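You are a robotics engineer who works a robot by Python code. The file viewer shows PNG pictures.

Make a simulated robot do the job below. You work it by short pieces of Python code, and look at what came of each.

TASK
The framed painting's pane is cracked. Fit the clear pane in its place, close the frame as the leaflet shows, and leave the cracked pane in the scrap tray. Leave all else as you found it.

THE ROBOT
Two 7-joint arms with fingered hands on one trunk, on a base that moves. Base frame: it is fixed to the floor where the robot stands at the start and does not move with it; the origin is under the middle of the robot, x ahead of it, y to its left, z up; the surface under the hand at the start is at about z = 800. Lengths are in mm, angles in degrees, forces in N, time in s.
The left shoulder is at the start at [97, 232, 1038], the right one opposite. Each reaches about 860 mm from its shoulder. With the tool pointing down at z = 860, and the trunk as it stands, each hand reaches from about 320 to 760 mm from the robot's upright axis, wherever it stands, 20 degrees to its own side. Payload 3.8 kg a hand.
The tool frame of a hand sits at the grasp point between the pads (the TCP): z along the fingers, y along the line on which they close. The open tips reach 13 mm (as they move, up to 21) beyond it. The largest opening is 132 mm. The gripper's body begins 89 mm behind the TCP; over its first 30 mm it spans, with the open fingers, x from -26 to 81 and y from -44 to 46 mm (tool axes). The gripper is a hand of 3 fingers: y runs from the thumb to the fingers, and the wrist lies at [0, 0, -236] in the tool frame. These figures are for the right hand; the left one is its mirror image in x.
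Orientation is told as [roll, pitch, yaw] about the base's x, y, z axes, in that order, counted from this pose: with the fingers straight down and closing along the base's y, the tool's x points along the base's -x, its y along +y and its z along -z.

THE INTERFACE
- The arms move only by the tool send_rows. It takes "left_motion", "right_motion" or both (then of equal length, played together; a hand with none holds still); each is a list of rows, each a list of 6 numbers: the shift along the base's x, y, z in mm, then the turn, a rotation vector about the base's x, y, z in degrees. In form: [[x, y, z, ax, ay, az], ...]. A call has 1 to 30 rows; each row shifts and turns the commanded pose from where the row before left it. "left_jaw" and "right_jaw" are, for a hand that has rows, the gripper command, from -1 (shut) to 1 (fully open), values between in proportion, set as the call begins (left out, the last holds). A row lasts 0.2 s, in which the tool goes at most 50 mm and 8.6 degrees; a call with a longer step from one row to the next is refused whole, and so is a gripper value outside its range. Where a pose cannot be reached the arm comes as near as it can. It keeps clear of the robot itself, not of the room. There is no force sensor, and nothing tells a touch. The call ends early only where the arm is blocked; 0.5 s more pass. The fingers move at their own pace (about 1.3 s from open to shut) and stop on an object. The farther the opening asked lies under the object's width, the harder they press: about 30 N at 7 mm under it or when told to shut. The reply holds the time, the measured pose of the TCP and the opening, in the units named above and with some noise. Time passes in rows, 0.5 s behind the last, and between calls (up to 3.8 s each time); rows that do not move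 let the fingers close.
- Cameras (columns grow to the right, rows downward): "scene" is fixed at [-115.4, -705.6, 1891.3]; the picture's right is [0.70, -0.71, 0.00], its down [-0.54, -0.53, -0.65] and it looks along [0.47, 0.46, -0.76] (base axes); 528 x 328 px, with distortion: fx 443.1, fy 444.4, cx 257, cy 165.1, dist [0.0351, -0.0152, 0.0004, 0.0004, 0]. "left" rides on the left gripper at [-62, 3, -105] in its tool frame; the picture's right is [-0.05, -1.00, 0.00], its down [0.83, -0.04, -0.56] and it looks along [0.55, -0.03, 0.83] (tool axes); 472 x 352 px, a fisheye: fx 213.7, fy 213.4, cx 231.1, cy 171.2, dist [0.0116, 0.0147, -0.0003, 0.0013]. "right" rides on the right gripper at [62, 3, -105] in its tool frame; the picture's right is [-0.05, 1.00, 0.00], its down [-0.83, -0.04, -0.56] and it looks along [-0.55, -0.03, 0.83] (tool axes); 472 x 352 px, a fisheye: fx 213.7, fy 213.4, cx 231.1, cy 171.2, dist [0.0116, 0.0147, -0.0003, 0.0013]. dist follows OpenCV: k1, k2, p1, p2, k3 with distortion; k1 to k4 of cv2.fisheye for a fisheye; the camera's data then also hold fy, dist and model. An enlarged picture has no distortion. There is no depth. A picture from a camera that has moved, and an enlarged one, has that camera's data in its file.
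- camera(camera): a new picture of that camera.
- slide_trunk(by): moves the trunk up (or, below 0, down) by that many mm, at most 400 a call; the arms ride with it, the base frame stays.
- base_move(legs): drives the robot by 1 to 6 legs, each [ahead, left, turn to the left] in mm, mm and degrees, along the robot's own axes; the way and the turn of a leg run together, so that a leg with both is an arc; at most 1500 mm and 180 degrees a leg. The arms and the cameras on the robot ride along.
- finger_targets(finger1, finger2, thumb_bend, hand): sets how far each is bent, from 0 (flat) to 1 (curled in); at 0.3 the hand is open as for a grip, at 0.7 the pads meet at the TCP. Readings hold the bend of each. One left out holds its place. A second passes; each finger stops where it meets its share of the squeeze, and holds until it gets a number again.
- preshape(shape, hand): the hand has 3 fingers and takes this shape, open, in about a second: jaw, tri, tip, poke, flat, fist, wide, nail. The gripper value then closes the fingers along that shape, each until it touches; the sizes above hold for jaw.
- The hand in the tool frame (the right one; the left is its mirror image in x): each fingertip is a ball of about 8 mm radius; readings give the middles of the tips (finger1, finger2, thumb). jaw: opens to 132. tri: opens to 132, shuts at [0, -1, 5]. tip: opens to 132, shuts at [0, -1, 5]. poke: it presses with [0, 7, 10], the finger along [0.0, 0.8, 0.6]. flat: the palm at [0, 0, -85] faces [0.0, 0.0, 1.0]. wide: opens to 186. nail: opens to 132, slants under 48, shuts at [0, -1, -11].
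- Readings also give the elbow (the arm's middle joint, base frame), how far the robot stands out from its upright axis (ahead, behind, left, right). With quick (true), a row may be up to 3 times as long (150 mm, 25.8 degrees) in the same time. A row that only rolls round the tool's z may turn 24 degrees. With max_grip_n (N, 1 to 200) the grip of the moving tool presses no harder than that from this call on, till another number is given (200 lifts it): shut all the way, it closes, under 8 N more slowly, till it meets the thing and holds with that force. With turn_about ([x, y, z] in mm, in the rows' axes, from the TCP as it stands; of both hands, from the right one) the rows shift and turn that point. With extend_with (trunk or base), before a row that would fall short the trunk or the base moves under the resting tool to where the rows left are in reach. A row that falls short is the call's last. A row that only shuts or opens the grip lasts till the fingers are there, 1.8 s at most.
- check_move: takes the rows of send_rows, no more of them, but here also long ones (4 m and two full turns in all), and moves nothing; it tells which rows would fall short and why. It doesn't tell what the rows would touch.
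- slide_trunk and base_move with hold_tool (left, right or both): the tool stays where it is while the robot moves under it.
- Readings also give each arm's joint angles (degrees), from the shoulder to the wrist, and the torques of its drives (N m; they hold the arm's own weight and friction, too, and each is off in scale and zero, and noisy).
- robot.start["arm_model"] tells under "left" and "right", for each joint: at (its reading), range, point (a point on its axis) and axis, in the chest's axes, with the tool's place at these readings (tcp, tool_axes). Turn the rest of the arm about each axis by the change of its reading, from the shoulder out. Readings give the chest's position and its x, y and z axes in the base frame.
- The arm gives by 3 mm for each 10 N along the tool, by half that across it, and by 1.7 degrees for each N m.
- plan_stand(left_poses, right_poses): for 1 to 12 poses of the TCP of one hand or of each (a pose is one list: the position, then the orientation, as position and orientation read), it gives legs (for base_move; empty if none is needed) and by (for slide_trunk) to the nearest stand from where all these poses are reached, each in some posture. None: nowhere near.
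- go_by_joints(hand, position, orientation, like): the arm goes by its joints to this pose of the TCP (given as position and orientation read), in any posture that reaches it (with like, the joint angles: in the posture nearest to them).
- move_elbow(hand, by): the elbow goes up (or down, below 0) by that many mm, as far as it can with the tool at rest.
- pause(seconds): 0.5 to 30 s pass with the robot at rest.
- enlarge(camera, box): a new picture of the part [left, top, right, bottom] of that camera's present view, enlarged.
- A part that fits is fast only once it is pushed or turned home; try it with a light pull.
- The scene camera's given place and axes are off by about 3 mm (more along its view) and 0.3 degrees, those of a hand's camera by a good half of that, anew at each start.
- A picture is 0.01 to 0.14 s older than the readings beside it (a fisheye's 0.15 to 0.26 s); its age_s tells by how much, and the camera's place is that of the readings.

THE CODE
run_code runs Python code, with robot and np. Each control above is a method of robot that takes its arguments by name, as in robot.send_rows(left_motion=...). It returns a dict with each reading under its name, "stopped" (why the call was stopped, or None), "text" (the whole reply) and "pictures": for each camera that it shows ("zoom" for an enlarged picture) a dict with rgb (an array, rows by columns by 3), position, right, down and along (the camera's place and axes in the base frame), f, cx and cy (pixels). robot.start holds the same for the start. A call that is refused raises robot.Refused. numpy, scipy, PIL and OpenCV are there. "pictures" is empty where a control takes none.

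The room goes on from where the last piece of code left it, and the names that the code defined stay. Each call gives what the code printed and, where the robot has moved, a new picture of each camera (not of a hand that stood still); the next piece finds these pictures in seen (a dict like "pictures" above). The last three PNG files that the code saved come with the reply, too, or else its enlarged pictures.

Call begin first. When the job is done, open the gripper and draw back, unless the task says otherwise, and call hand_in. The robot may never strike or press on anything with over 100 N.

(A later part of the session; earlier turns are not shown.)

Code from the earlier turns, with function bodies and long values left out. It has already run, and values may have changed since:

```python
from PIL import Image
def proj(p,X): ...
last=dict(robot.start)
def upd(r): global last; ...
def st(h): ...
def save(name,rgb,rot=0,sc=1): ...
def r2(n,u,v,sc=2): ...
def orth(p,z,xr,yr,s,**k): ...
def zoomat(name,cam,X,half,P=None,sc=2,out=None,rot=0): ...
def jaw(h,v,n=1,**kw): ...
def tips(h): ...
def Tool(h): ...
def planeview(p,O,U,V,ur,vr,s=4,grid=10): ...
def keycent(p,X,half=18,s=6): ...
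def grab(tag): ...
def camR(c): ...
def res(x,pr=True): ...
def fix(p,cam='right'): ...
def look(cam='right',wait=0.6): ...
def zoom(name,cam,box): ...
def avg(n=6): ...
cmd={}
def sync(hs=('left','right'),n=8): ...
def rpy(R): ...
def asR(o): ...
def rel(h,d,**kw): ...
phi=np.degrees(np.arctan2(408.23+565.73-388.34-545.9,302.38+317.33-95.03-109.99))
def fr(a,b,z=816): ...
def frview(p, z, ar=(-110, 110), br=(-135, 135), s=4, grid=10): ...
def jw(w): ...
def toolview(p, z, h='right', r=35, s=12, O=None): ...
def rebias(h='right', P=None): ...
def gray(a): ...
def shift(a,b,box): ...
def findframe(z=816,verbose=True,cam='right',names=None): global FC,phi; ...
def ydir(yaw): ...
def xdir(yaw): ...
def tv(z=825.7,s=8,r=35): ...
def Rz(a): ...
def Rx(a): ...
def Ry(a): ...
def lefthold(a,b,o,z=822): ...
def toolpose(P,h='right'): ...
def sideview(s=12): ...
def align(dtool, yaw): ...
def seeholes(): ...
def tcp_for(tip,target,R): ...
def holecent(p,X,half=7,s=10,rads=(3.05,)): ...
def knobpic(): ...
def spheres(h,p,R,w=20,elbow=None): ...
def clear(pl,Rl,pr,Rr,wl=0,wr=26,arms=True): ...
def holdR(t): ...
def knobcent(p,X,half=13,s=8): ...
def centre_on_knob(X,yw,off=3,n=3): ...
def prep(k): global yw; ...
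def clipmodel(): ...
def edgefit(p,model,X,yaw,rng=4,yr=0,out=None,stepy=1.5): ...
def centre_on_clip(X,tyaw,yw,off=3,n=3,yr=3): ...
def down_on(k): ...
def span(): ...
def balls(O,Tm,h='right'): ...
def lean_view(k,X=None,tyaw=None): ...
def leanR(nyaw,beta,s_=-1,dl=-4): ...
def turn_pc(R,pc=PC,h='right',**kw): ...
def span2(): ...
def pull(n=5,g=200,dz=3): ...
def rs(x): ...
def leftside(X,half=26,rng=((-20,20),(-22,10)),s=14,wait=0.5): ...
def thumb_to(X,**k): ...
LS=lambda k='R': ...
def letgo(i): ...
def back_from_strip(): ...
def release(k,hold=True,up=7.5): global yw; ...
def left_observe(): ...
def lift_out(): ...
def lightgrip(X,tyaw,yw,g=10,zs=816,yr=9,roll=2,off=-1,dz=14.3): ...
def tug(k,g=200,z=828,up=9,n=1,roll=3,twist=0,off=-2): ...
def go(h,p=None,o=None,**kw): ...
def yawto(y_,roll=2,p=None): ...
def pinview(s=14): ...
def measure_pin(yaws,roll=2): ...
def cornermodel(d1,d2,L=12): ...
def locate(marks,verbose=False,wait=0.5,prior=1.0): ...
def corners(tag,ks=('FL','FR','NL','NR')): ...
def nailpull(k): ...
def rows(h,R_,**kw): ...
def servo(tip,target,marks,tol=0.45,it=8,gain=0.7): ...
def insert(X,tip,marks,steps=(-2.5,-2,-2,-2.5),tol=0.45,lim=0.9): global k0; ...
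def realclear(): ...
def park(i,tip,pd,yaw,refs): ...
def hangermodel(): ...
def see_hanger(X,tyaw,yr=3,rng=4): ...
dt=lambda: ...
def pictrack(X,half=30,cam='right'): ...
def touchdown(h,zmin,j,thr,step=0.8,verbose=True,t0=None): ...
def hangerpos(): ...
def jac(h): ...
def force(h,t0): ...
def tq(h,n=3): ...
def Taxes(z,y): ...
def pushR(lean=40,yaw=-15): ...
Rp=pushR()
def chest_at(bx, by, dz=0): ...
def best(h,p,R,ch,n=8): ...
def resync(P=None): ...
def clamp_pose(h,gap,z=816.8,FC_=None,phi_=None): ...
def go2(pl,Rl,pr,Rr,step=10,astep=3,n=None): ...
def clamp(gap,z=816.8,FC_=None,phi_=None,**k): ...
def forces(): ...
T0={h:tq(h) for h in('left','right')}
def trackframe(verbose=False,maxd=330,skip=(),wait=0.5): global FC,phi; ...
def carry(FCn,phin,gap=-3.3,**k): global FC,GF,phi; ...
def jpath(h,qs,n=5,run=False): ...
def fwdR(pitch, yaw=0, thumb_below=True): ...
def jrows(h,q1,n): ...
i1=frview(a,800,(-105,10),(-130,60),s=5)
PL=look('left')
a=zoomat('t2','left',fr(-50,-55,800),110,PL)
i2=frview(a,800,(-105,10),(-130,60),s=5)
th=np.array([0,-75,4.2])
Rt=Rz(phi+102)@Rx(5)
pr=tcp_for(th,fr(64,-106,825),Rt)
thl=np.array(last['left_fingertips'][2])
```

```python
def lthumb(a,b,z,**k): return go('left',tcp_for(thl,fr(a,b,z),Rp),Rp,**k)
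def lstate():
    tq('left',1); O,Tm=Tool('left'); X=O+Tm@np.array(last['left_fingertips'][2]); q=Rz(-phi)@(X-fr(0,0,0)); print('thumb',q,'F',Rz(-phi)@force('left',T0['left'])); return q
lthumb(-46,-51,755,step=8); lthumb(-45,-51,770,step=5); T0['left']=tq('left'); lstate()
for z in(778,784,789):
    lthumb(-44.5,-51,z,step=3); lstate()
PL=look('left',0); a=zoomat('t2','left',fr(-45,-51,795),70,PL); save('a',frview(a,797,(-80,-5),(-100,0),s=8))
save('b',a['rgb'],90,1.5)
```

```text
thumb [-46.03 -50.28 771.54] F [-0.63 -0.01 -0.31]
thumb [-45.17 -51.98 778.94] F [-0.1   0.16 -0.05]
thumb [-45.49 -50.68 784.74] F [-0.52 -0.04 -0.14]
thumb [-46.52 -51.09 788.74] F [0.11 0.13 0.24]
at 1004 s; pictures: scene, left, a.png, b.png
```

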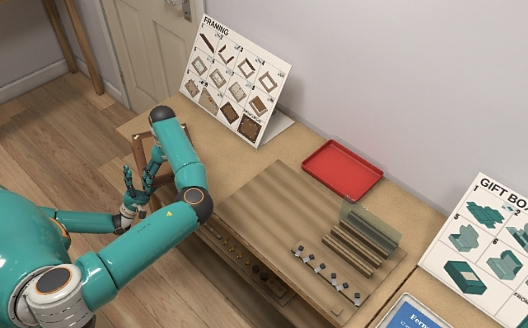

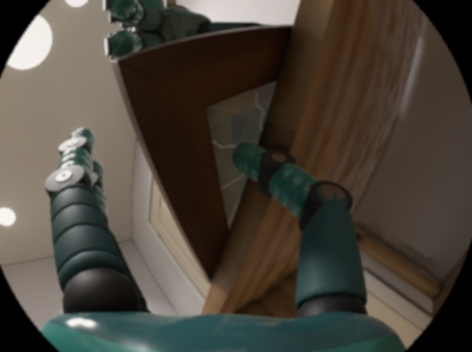

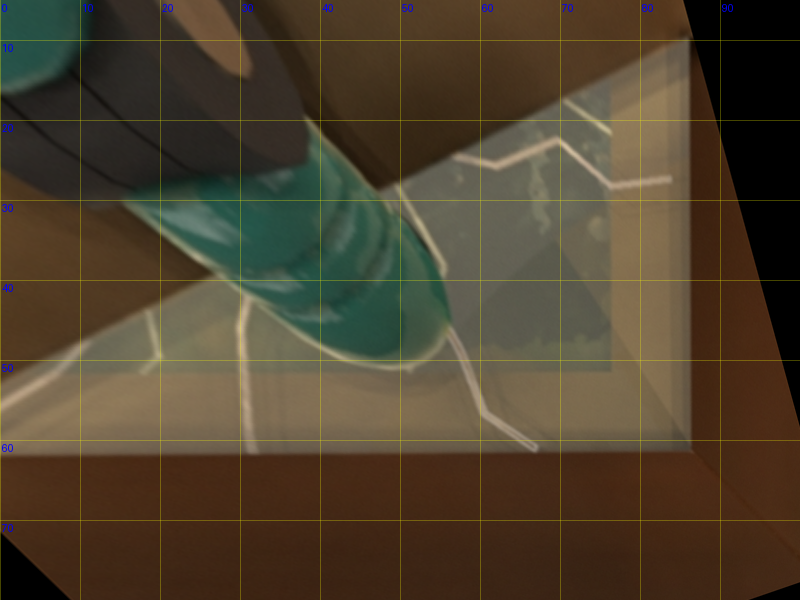

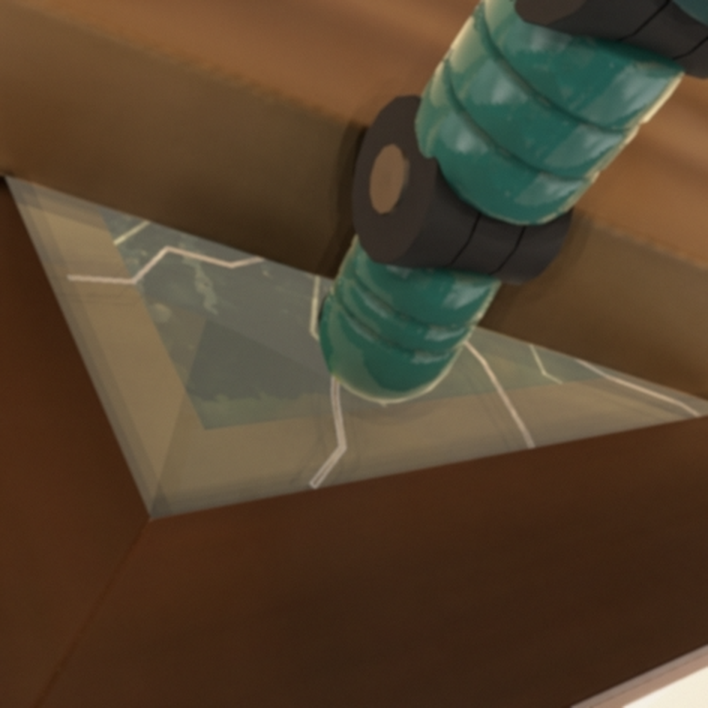

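```python
def edgeview(half=48,X=None): return zoomat('t','right',fr(-62,-70,818) if X is None else X,half)['rgb']
ims=[]
for z in(792,795,798,801,804):
    lthumb(-42,-50,z,step=1.5); q=lstate()
    if z in(795,801,804): ims.append(edgeview())
    if np.linalg.norm(force('left',T0['left']))>3.5: break
save('a',np.hstack(ims))
```

```text
thumb [-42.45 -50.71 793.64] F [-0.29 -0.26  0.  ]
thumb [-45.71 -52.21 795.4 ] F [ 0.19 -0.15  0.44]
thumb [-47.16 -52.21 798.54] F [ 0.05 -0.21  1.05]
thumb [-56.69 -52.57 802.93] F [-4.65  0.56  2.95]
at 1010 s; pictures: scene, left, a.png
```

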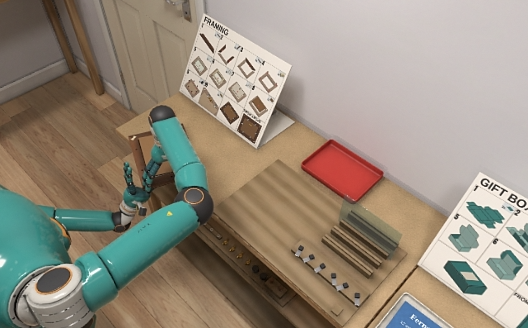

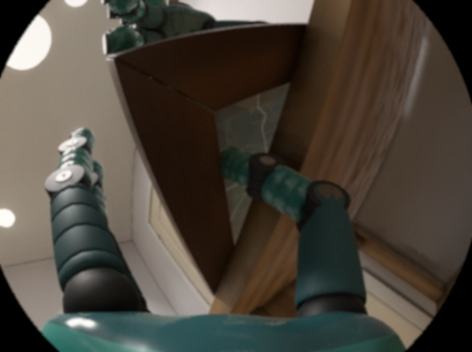

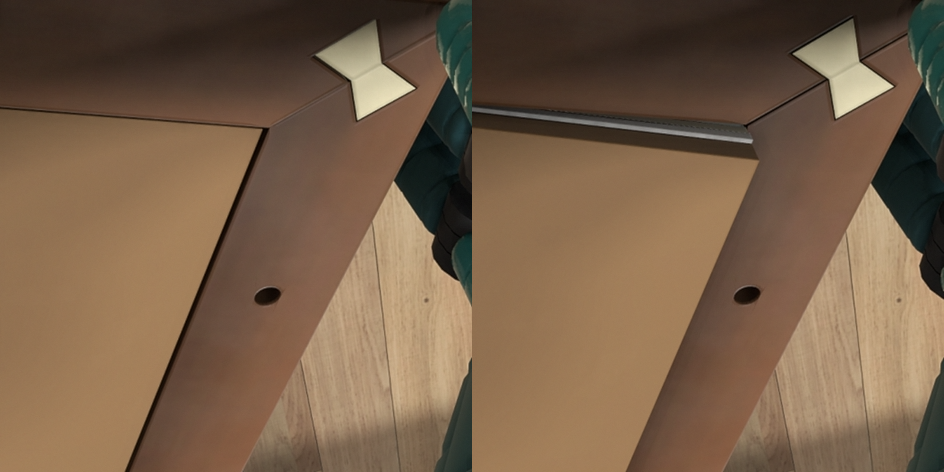

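```python
tips('left'); print(thl); st('left'); print(cmd['left'][0]); print(last['text'][-400:])
a=zoomat('t2','left',fr(-50,-51,800),60); save('b',a['rgb'],90,1.5)
```

```text
left fingers w 72.8 bend [0.15, 0.15, 0.8] [[-12.1, 90.1, -2.0], [12.1, 90.8, -2.4], [-0.1, 2.2, -6.1]]
[  0.4 -10.    2.4]
left [309.3 178.7 806.2] [ 140.1   -0.3 -105.1] w 72.8 J [33.5, 19.0, -31.8, 74.6, 31.5, 71.6, -19.4] elb [-66.8, 362.9, 750.3]
[309.13 177.69 805.59]
1, 28.2, -68.1, 76.5, 88.2, -94.2, -93.2]
right_joint torques: [10.75, 5.05, 3.27, 0.63, 0.14, 0.14, 0.01]
right_elbow: [210.9, -176.4, 1053.1]
trunk travel left (down, up): [-373.0, 109.0]
robot x, y, heading: [-199.5, 52.1, 0.2]
stands out: [602.0, 280.0, 390.0, 313.0]
chest position: [-158.9, 51.0, 1070.0]
chest axes: [[0.8896, 0.0039, -0.4567], [-0.0043, 1.0, 0.0002], [0.4566, 0.0018, 0.8896]]
at 1010 s; pictures: b.png
```

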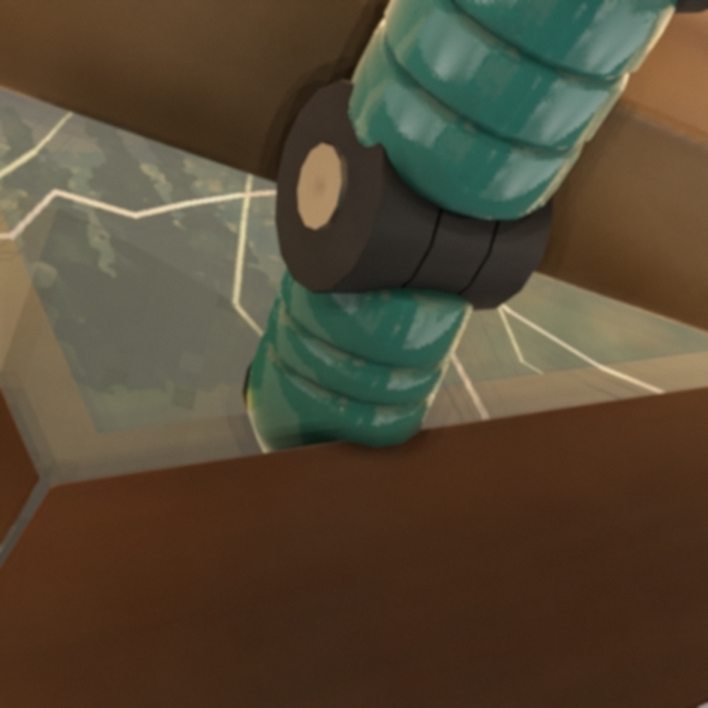

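```python
import inspect
lstate()
Pr=look('right'); Pl=look('left',0); Ps=look('scene',0)
save('a',edgeview(),0,1.5)
save('b',np.hstack([Pr['rgb'],Pl['rgb']]),0,1.6)
zoomat('c','scene',fr(0,0,816),70,out='c')
```

```text
thumb [-38.06 -48.22 799.13] F [ 8.02  1.51 -1.54]
at 1011 s; pictures: scene, left, a.png, b.png, c.png
```

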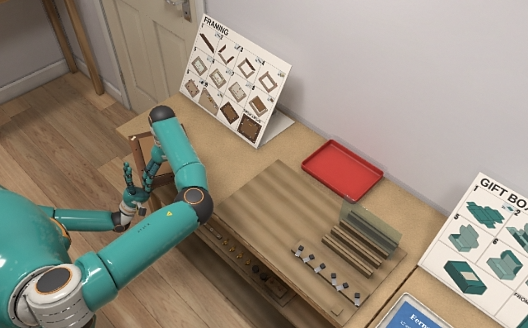

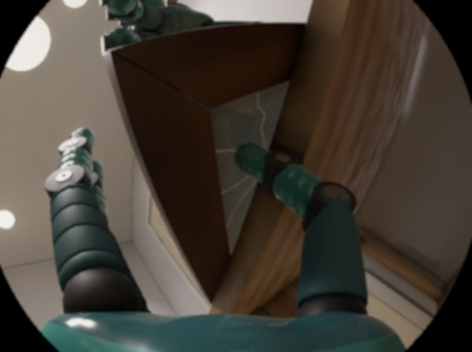

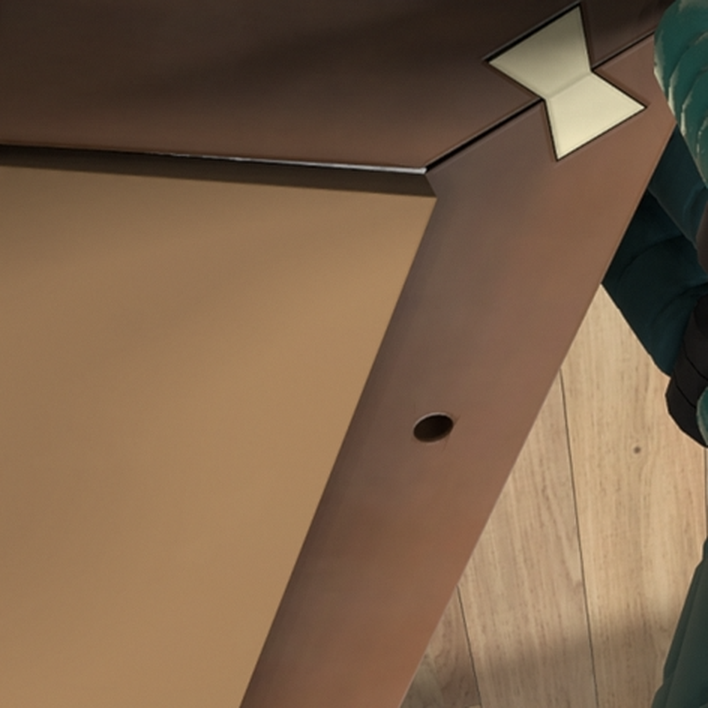

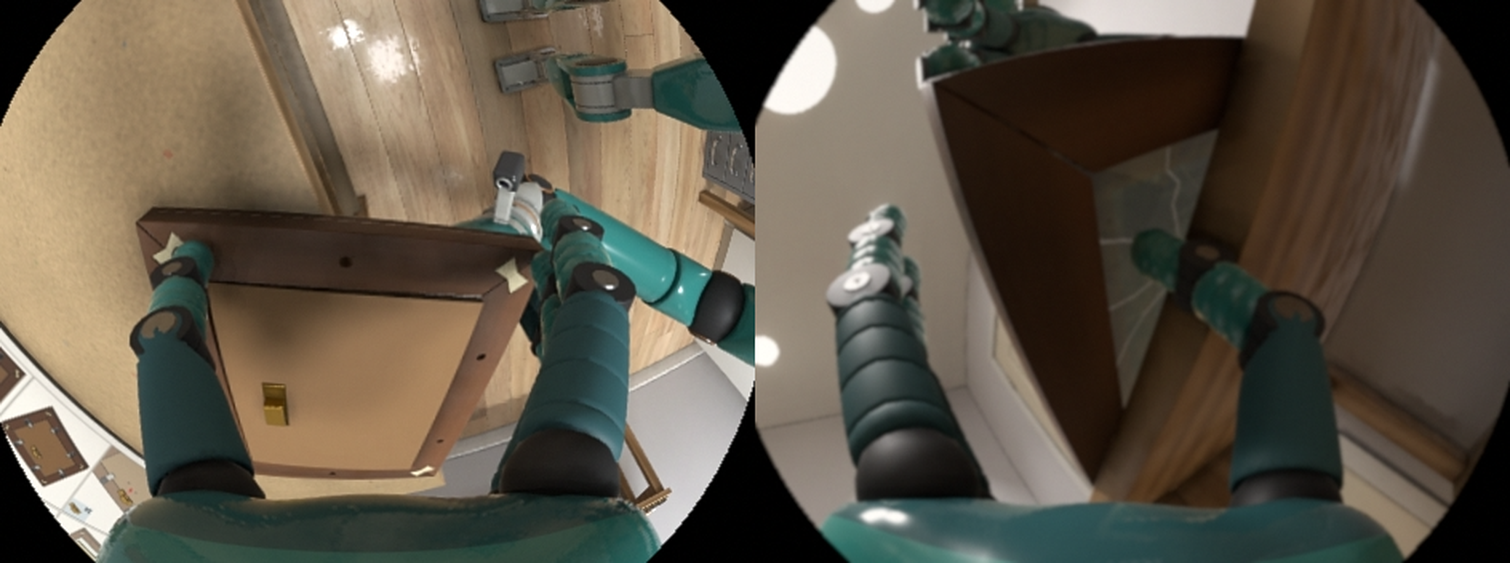

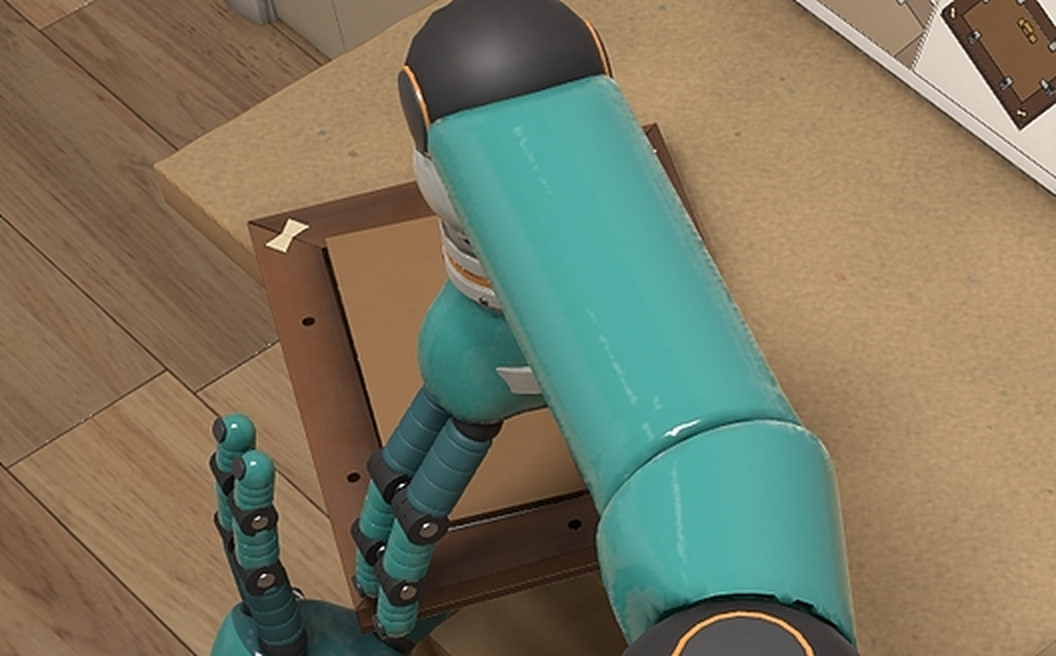

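```python
for i in range(3):
    lstate(); print(last['left_bend'],last['left_fingertips'][2],last['left_position'],last['left_orientation'],last['left_joint torques'])
print(T0['left'], force('right',T0['right']))
```

```text
thumb [-45.93 -52.36 801.97] F [-0.48 -0.13  1.62]
[0.15, 0.15, 0.68] [-1.1, -7.1, 0.3] [308.4, 177.9, 806.3] [140.0, 0.0, -105.2] [np.float64(7.68), np.float64(0.39), np.float64(2.81), np.float64(6.69), np.float64(-0.33), np.float64(0.86), np.float64(-0.11)]
thumb [-45.93 -52.36 801.87] F [-0.54  0.04  1.56]
[0.15, 0.15, 0.68] [-1.1, -7.1, 0.3] [308.4, 177.9, 806.2] [140.0, 0.0, -105.2] [np.float64(7.58), np.float64(0.03), np.float64(2.91), np.float64(6.67), np.float64(-0.29), np.float64(0.87), np.float64(-0.13)]
thumb [-45.93 -52.36 801.87] F [-0.22 -0.05  1.31]
[0.15, 0.15, 0.68] [-1.1, -7.1, 0.3] [308.4, 177.9, 806.2] [140.0, 0.0, -105.2] [np.float64(7.5), np.float64(0.03), np.float64(2.77), np.float64(6.78), np.float64(-0.29), np.float64(0.77), np.float64(-0.1)]
[ 7.45  0.3   2.26  5.82 -0.2   0.56 -0.12] [-1.05  0.6  -4.62]
at 1013 s; pictures: scene
```

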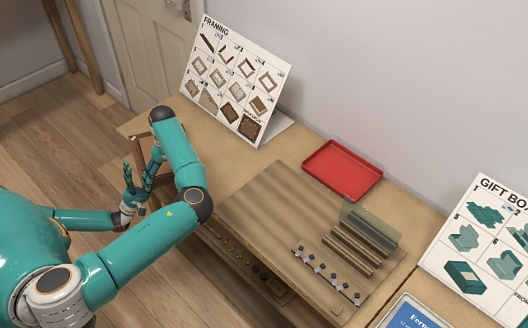

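```python
for i in range(10):
    upd(robot.pause(seconds=0.5)); print(last['t'],last['left_bend'],last['left_fingertips'][2],force('left',T0['left']))
save('a',edgeview(),0,1.5)
Pl=look('left',0)
O,Tm=Tool('left'); X=O+Tm@np.array(last['left_fingertips'][2])
zoomat('b','left',X,70,out='b')
```

```text
1013.2 [0.15, 0.15, 0.68] [-1.1, -7.1, 0.3] [-0.59  0.14  1.34]
1013.7 [0.15, 0.15, 0.68] [-1.1, -7.1, 0.3] [-0.35  0.18  1.29]
1014.2 [0.15, 0.15, 0.68] [-1.1, -7.1, 0.3] [-0.2  -0.1   1.72]
1014.7 [0.15, 0.15, 0.68] [-1.1, -7.1, 0.3] [-0.61  0.38  1.02]
1015.2 [0.15, 0.15, 0.68] [-1.1, -7.1, 0.3] [-0.96  0.07  0.98]
1015.8 [0.15, 0.15, 0.68] [-0.5, -6.7, -0.5] [-0.34  0.31  1.23]
1016.3 [0.15, 0.15, 0.68] [-0.5, -6.7, -0.5] [-0.48  0.18  1.49]
1016.8 [0.15, 0.15, 0.68] [-0.5, -6.7, -0.5] [-0.14 -0.2   1.56]
1017.3 [0.15, 0.15, 0.68] [-0.3, -6.6, 0.2] [-0.32  0.22  1.7 ]
1017.8 [0.15, 0.15, 0.68] [-0.3, -6.6, 0.2] [-0.    0.19  1.82]
at 1018 s; pictures: scene, a.png, b.png
```

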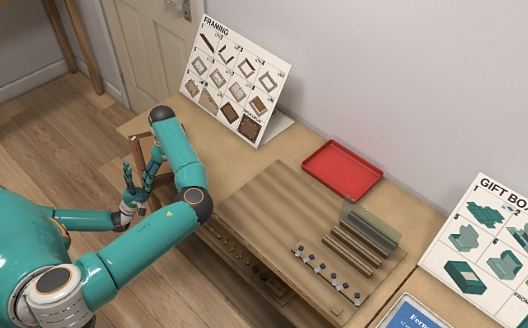

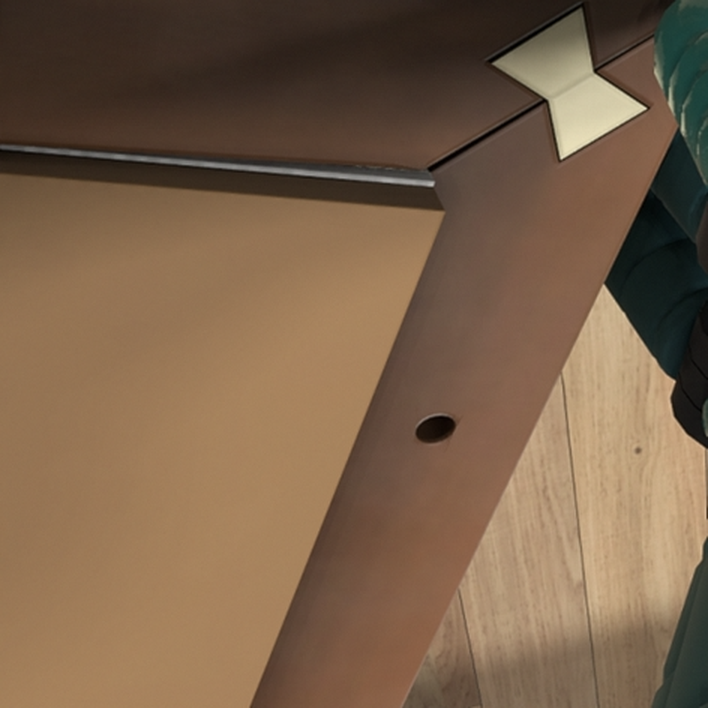

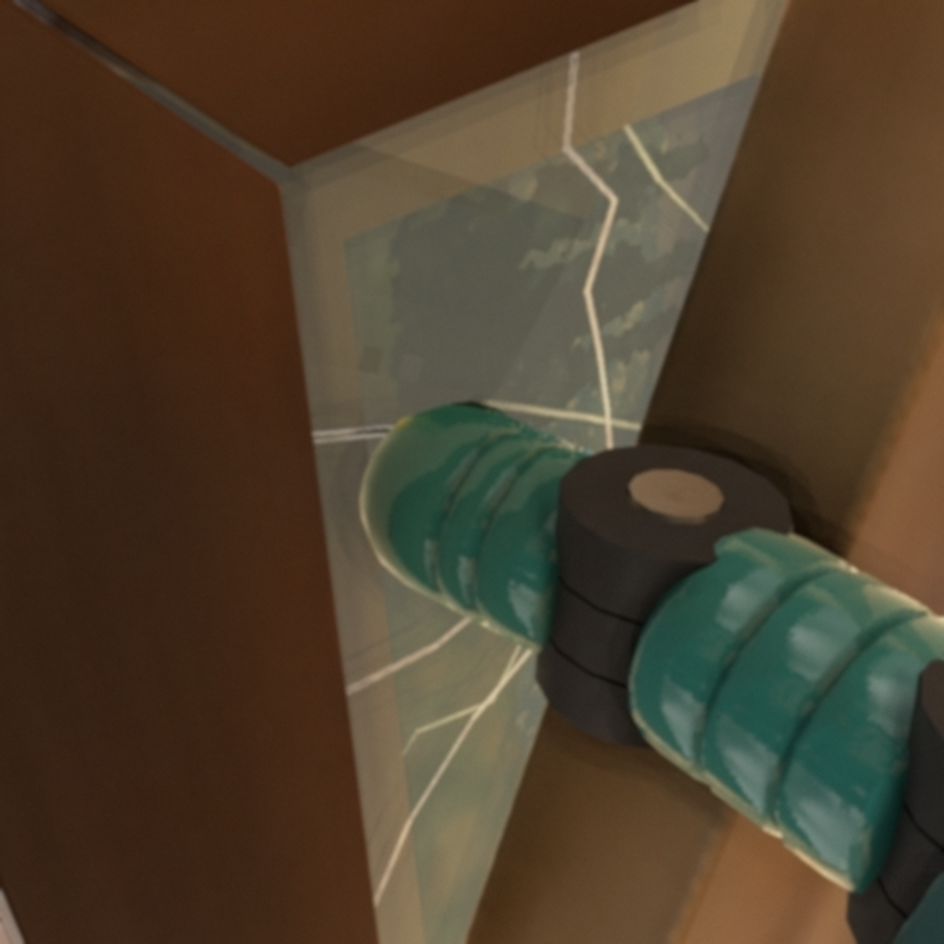

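```python
thl=np.array([-0.6,-6.8,0.0])
ims=[]
for dz in (2,2):
    rel('left',[0,0,dz],n=3); q=lstate(); print(last['left_bend'])
    ims.append(edgeview())
    if last['left_bend'][2]>0.71: break
save('a',np.hstack(ims),0,1.3)
```

```text
thumb [-47.11 -51.   803.92] F [-0.79 -0.16  1.28]
[0.15, 0.15, 0.68]
thumb [-48.2  -51.03 804.92] F [-1.57 -0.66  0.78]
[0.15, 0.15, 0.68]
at 1020 s; pictures: scene, left, a.png
```

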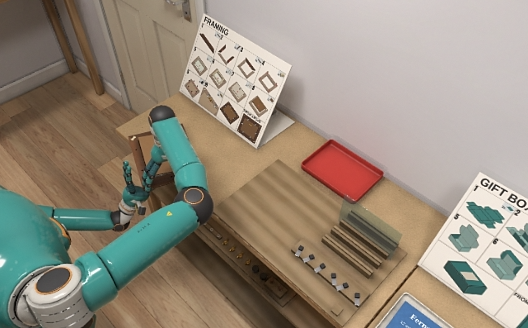

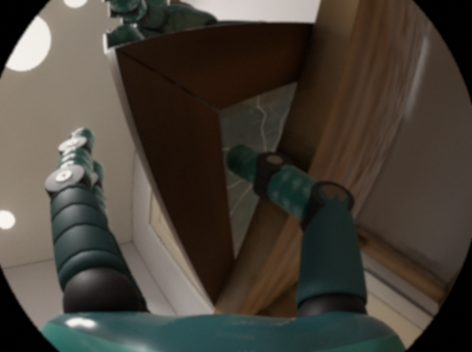

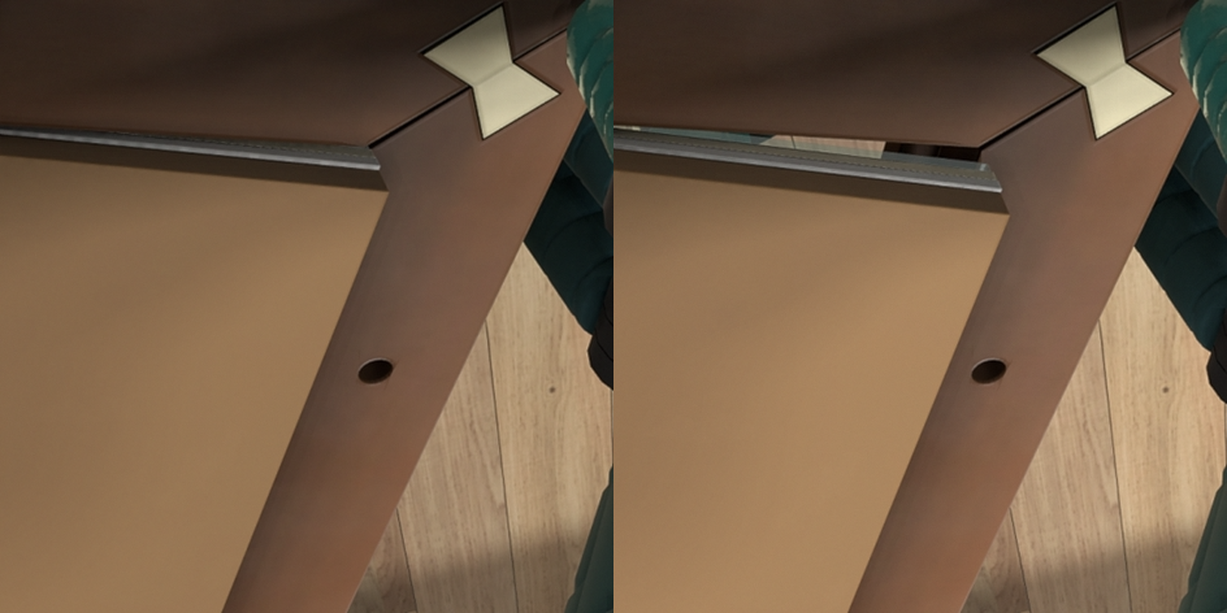

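```python
Pr=look('right')
A=zoomat('t','right',fr(-64,-88,818),20,P=Pr)
B=zoomat('t','right',fr(-64,88,818),20,P=Pr)
C=zoomat('t','scene',fr(-64,80,818),22)
def mark(Pz,pts,sc=1.5):
    im=Image.fromarray(Pz['rgb'].astype(np.uint8)).resize((int(Pz['rgb'].shape[1]*sc),int(Pz['rgb'].shape[0]*sc)),Image.LANCZOS)
    from PIL import ImageDraw
    d=ImageDraw.Draw(im)
    for X in pts:
        u,v=proj(Pz,X)[0]; u=(u+.5)*sc; v=(v+.5)*sc
        d.ellipse([u-2,v-2,u+2,v+2],fill=(255,0,0))
    return np.array(im)
a=mark(A,[fr(-65,-90,z) for z in (816,819,822,825,828)]+[fr(-66,-91,816)])
b=mark(B,[fr(-65,90,z) for z in (816,819,822,825,828)]+[fr(-66,91,816)])
save('a',np.hstack([a,b])); save('c',C['rgb'],0,1.5)
print(Rz(-phi)@(Pr['position']-fr(0,0,0)))
```

```text
[   8.79 -181.84  939.11]
at 1021 s; pictures: scene, a.png, c.png
```

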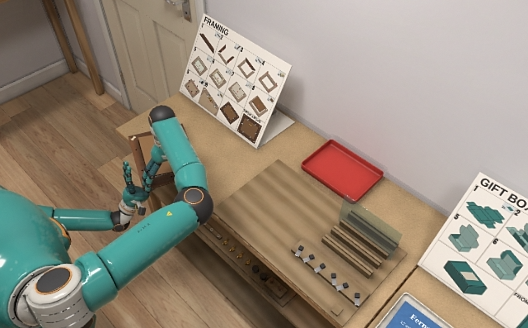

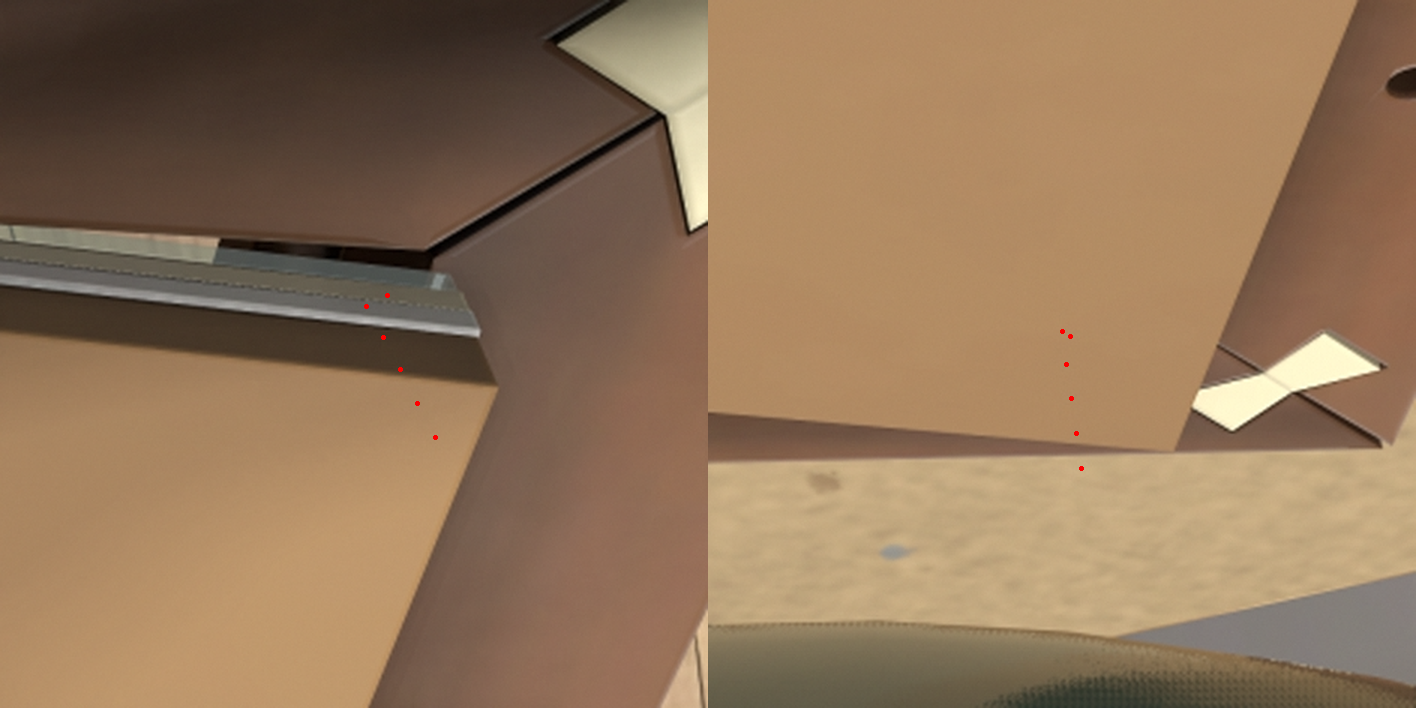

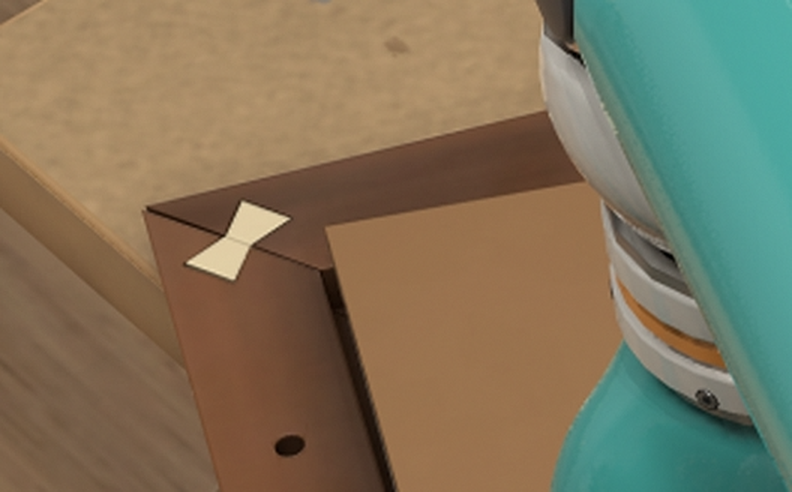

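```python
ims=[]
ua=Rz(phi)@np.array([1.,0,0]); ub=Rz(phi)@np.array([0,1.,0])
def cview(): return zoomat('t','right',fr(-70,-88,818),20)['rgb']
rel('left',[0,0,2],n=3); q=lstate(); print(last['left_bend']); ims.append(cview())
for i in range(2):
    rel('left',-2*ua,n=3); q=lstate(); print(last['left_bend']); ims.append(cview())
    if last['left_bend'][2]>0.71 or np.linalg.norm(force('left',T0['left']))>3.5: break
save('a',np.hstack(ims),0,1.1)
```

```text
thumb [-47.79 -52.5  807.72] F [-0.49 -0.11  0.92]
[0.15, 0.15, 0.68]
thumb [-49.22 -52.1  807.02] F [-0.45 -0.32  1.67]
[0.15, 0.15, 0.68]
thumb [-50.88 -52.38 808.22] F [-0.21  0.    1.19]
[0.15, 0.15, 0.68]
at 1025 s; pictures: scene, a.png
```

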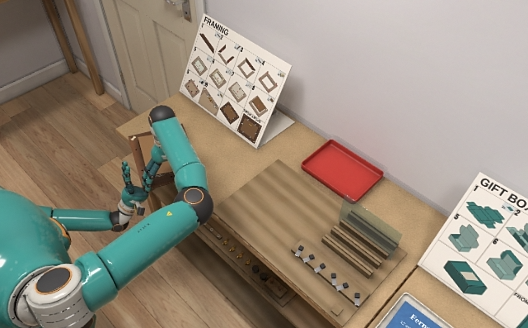

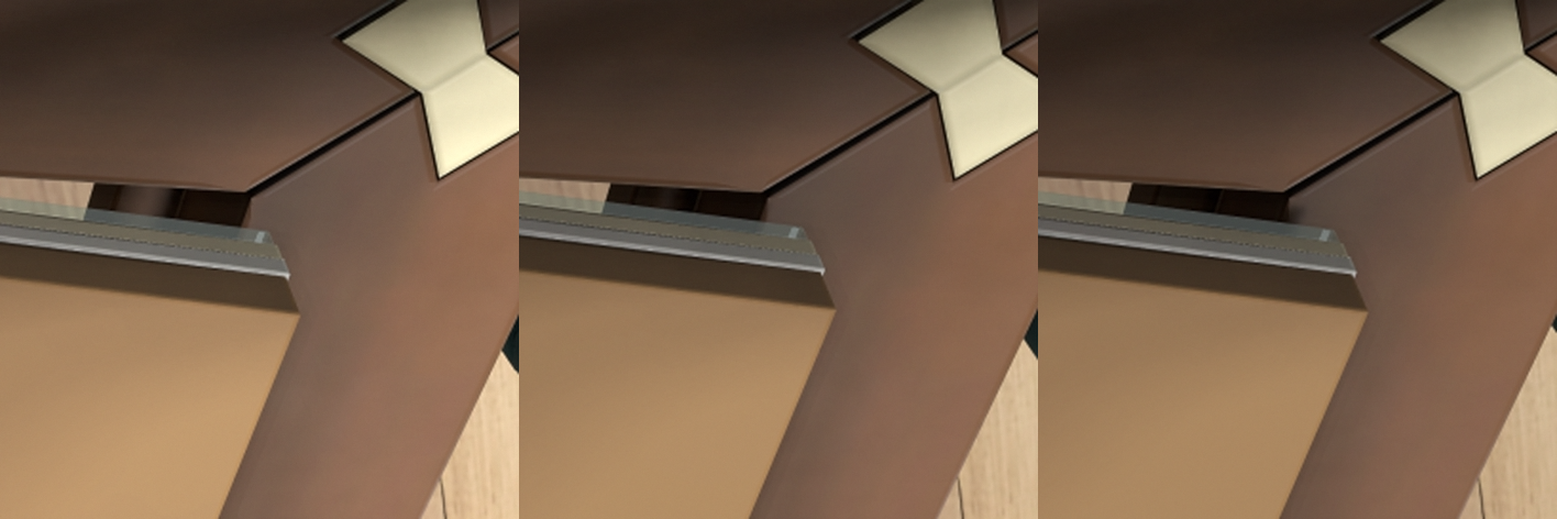

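```python
ims=[]
for i in range(3):
    rel('left',-1.5*ua,n=3); q=lstate(); print(last['left_bend']); ims.append(cview())
    if last['left_bend'][2]>0.71 or np.linalg.norm(force('left',T0['left'])[:2])>1.8: break
save('a',np.hstack(ims),0,1.1)
zoomat('c','scene',fr(-64,80,818),22,out='c',sc=1.5)
Pl=look('left',0)
O,Tm=Tool('left'); X=O+Tm@np.array(last['left_fingertips'][2])
_=zoomat('b','left',X,70,out='b',sc=1.3)
```

```text
thumb [-51.68 -53.01 807.52] F [-0.51 -0.41  1.3 ]
[0.15, 0.15, 0.68]
thumb [-52.71 -52.53 807.12] F [-0.45 -0.4   1.08]
[0.15, 0.15, 0.68]
thumb [-53.44 -51.4  808.21] F [-1.17  0.07  1.25]
[0.15, 0.15, 0.68]
at 1030 s; pictures: scene, left, a.png, c.png, b.png
```

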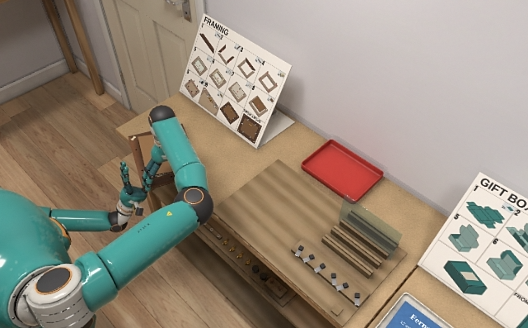

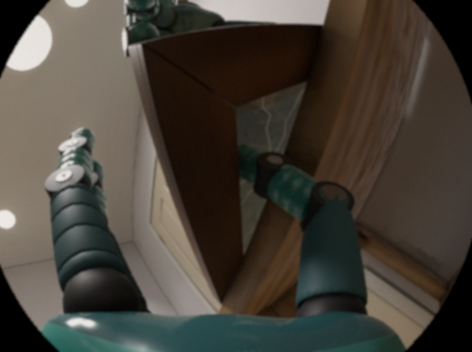

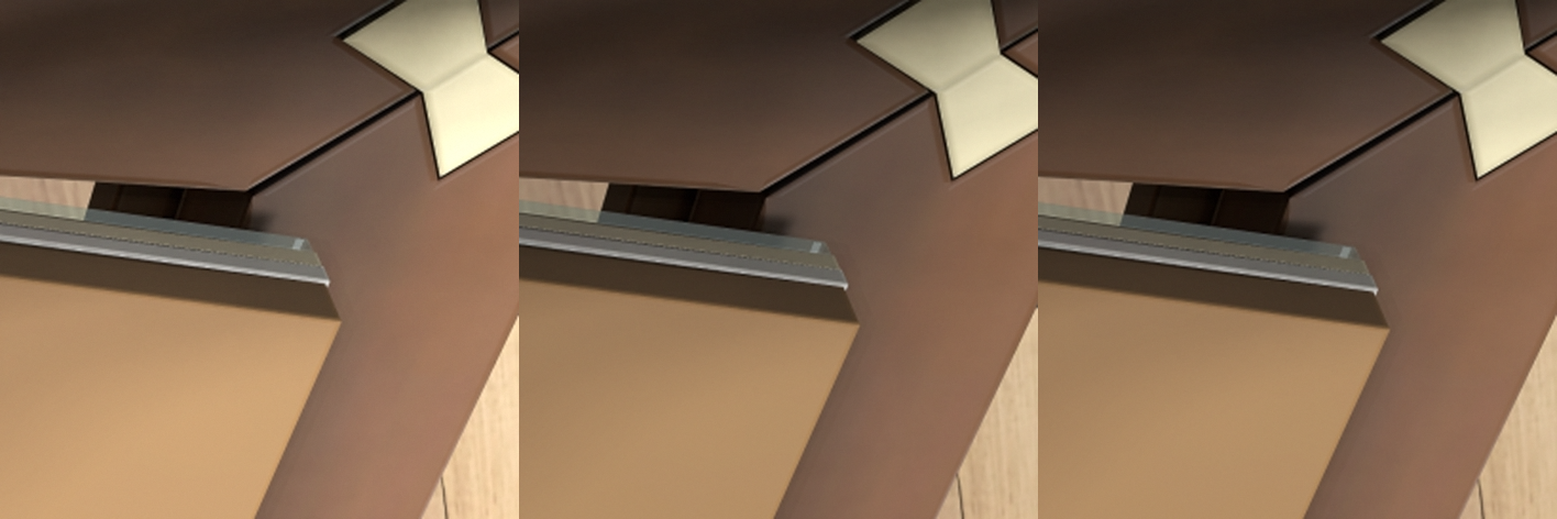

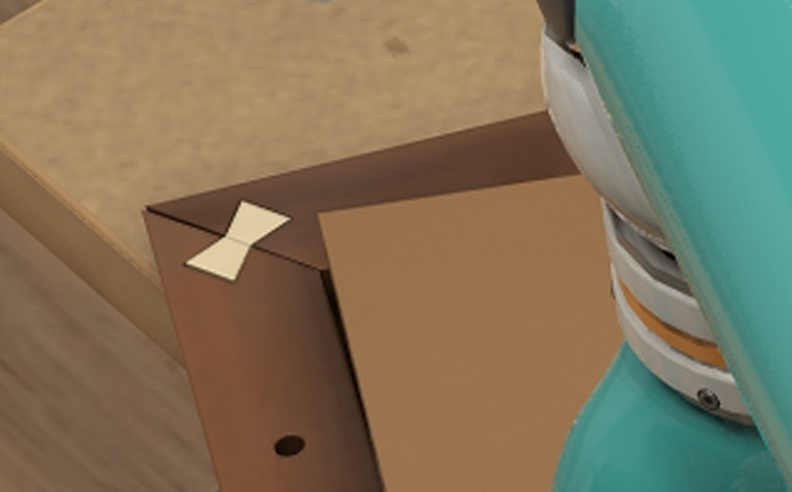

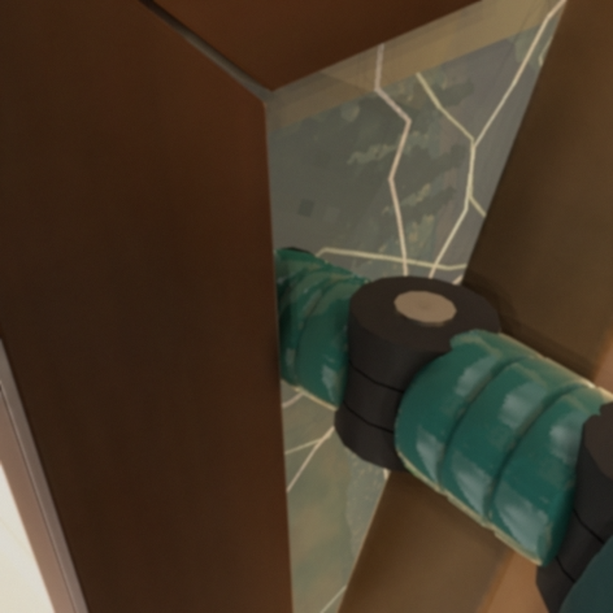

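```python
ims=[]
for i in range(3):
    rel('left',np.array([0,0,-1.7])+0.5*ua*(i>0),n=3); q=lstate(); print(last['left_bend'],force('right',T0['right'])); ims.append(cview())
    if last['left_bend'][2]>0.71: break
save('a',np.hstack(ims),0,1.1)
_=zoomat('c','scene',fr(-64,80,818),22,out='c',sc=1.5)
```

```text
thumb [-55.37 -50.02 806.11] F [-1.46 -0.07  0.51]
[0.15, 0.15, 0.68] [-0.73  0.34 -4.32]
thumb [-53.92 -52.07 803.29] F [-0.84 -0.21 -0.87]
[0.15, 0.15, 0.68] [-0.85  0.24 -4.34]
thumb [-54.23 -52.57 802.19] F [-0.89  0.14  0.28]
[0.15, 0.15, 0.68] [-0.56  0.19 -4.39]
at 1034 s; pictures: scene, left, a.png, c.png
```

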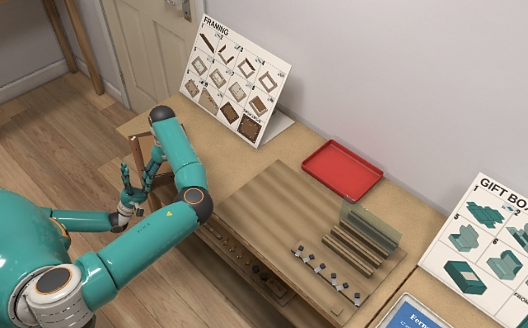

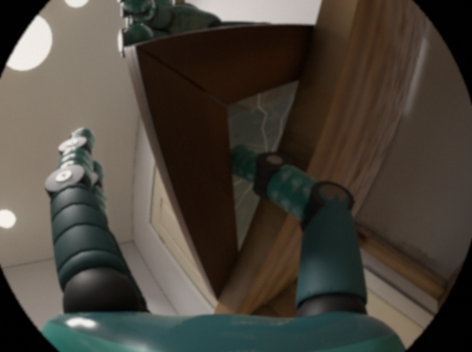

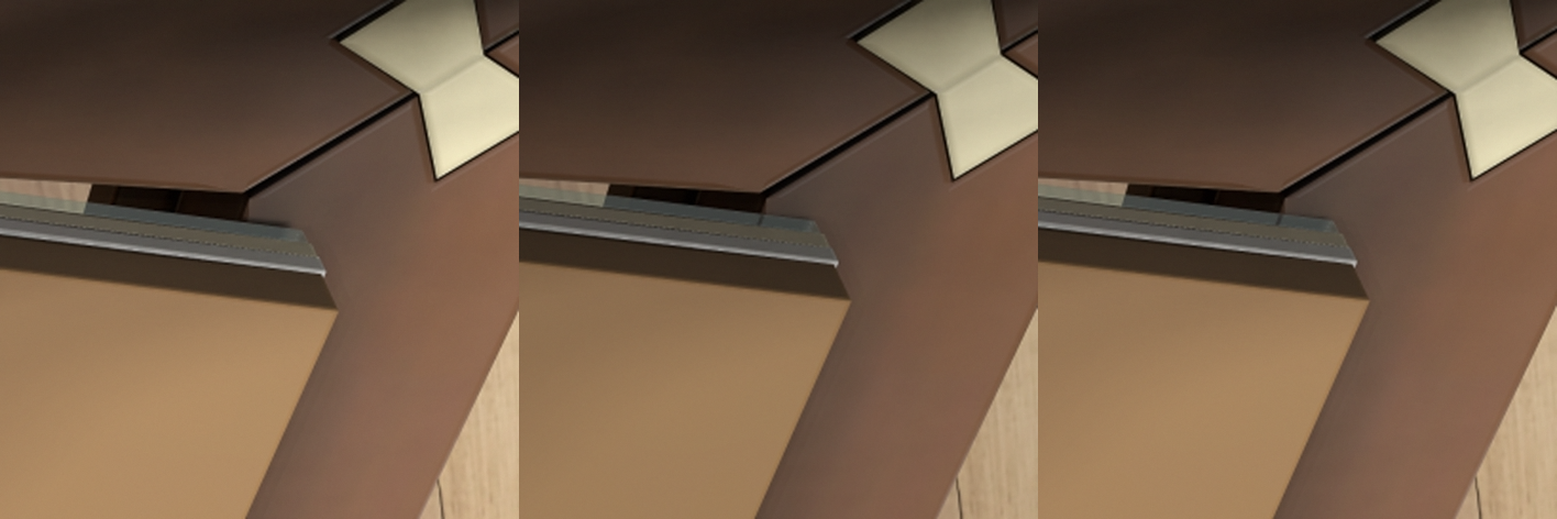

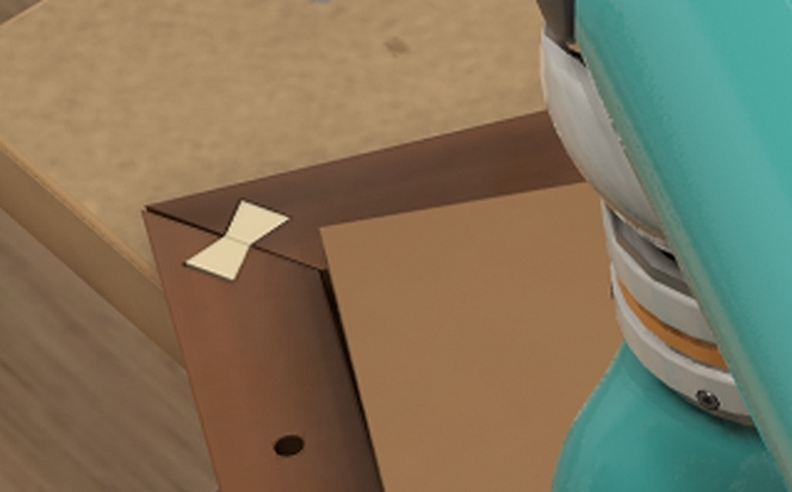

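```python
ims=[]
lthumb(-44,-51,802,step=3); q=lstate(); print(last['left_bend'])
assert np.linalg.norm(force('left',T0['left']))<2.5
lthumb(-44,-51,807.8,step=1); q=lstate(); print(last['left_bend']); ims.append(cview())
assert last['left_bend'][2]<0.71 and np.linalg.norm(force('left',T0['left']))<3.5
lthumb(-48.5,-51,807.8,step=1); q=lstate(); print(last['left_bend']); ims.append(cview())
assert last['left_bend'][2]<0.71 and np.linalg.norm(force('left',T0['left']))<3.5
lthumb(-53,-51,807.8,step=1); q=lstate(); print(last['left_bend']); ims.append(cview())
save('a',np.hstack(ims),0,1.1)
_=zoomat('c','scene',fr(-64,80,818),22,out='c',sc=1.5)
```

```text
thumb [-46.01 -52.49 803.74] F [-0.02  0.1   0.33]
[0.15, 0.15, 0.68]
thumb [-47.9  -51.2  809.34] F [-0.03 -0.16  1.78]
[0.15, 0.15, 0.68]
thumb [-50.74 -51.33 807.55] F [-0.17  0.18  1.62]
[0.15, 0.15, 0.68]
thumb [-55.16 -52.56 807.45] F [-0.22  0.2   1.37]
[0.15, 0.15, 0.68]
at 1042 s; pictures: scene, left, a.png, c.png
```

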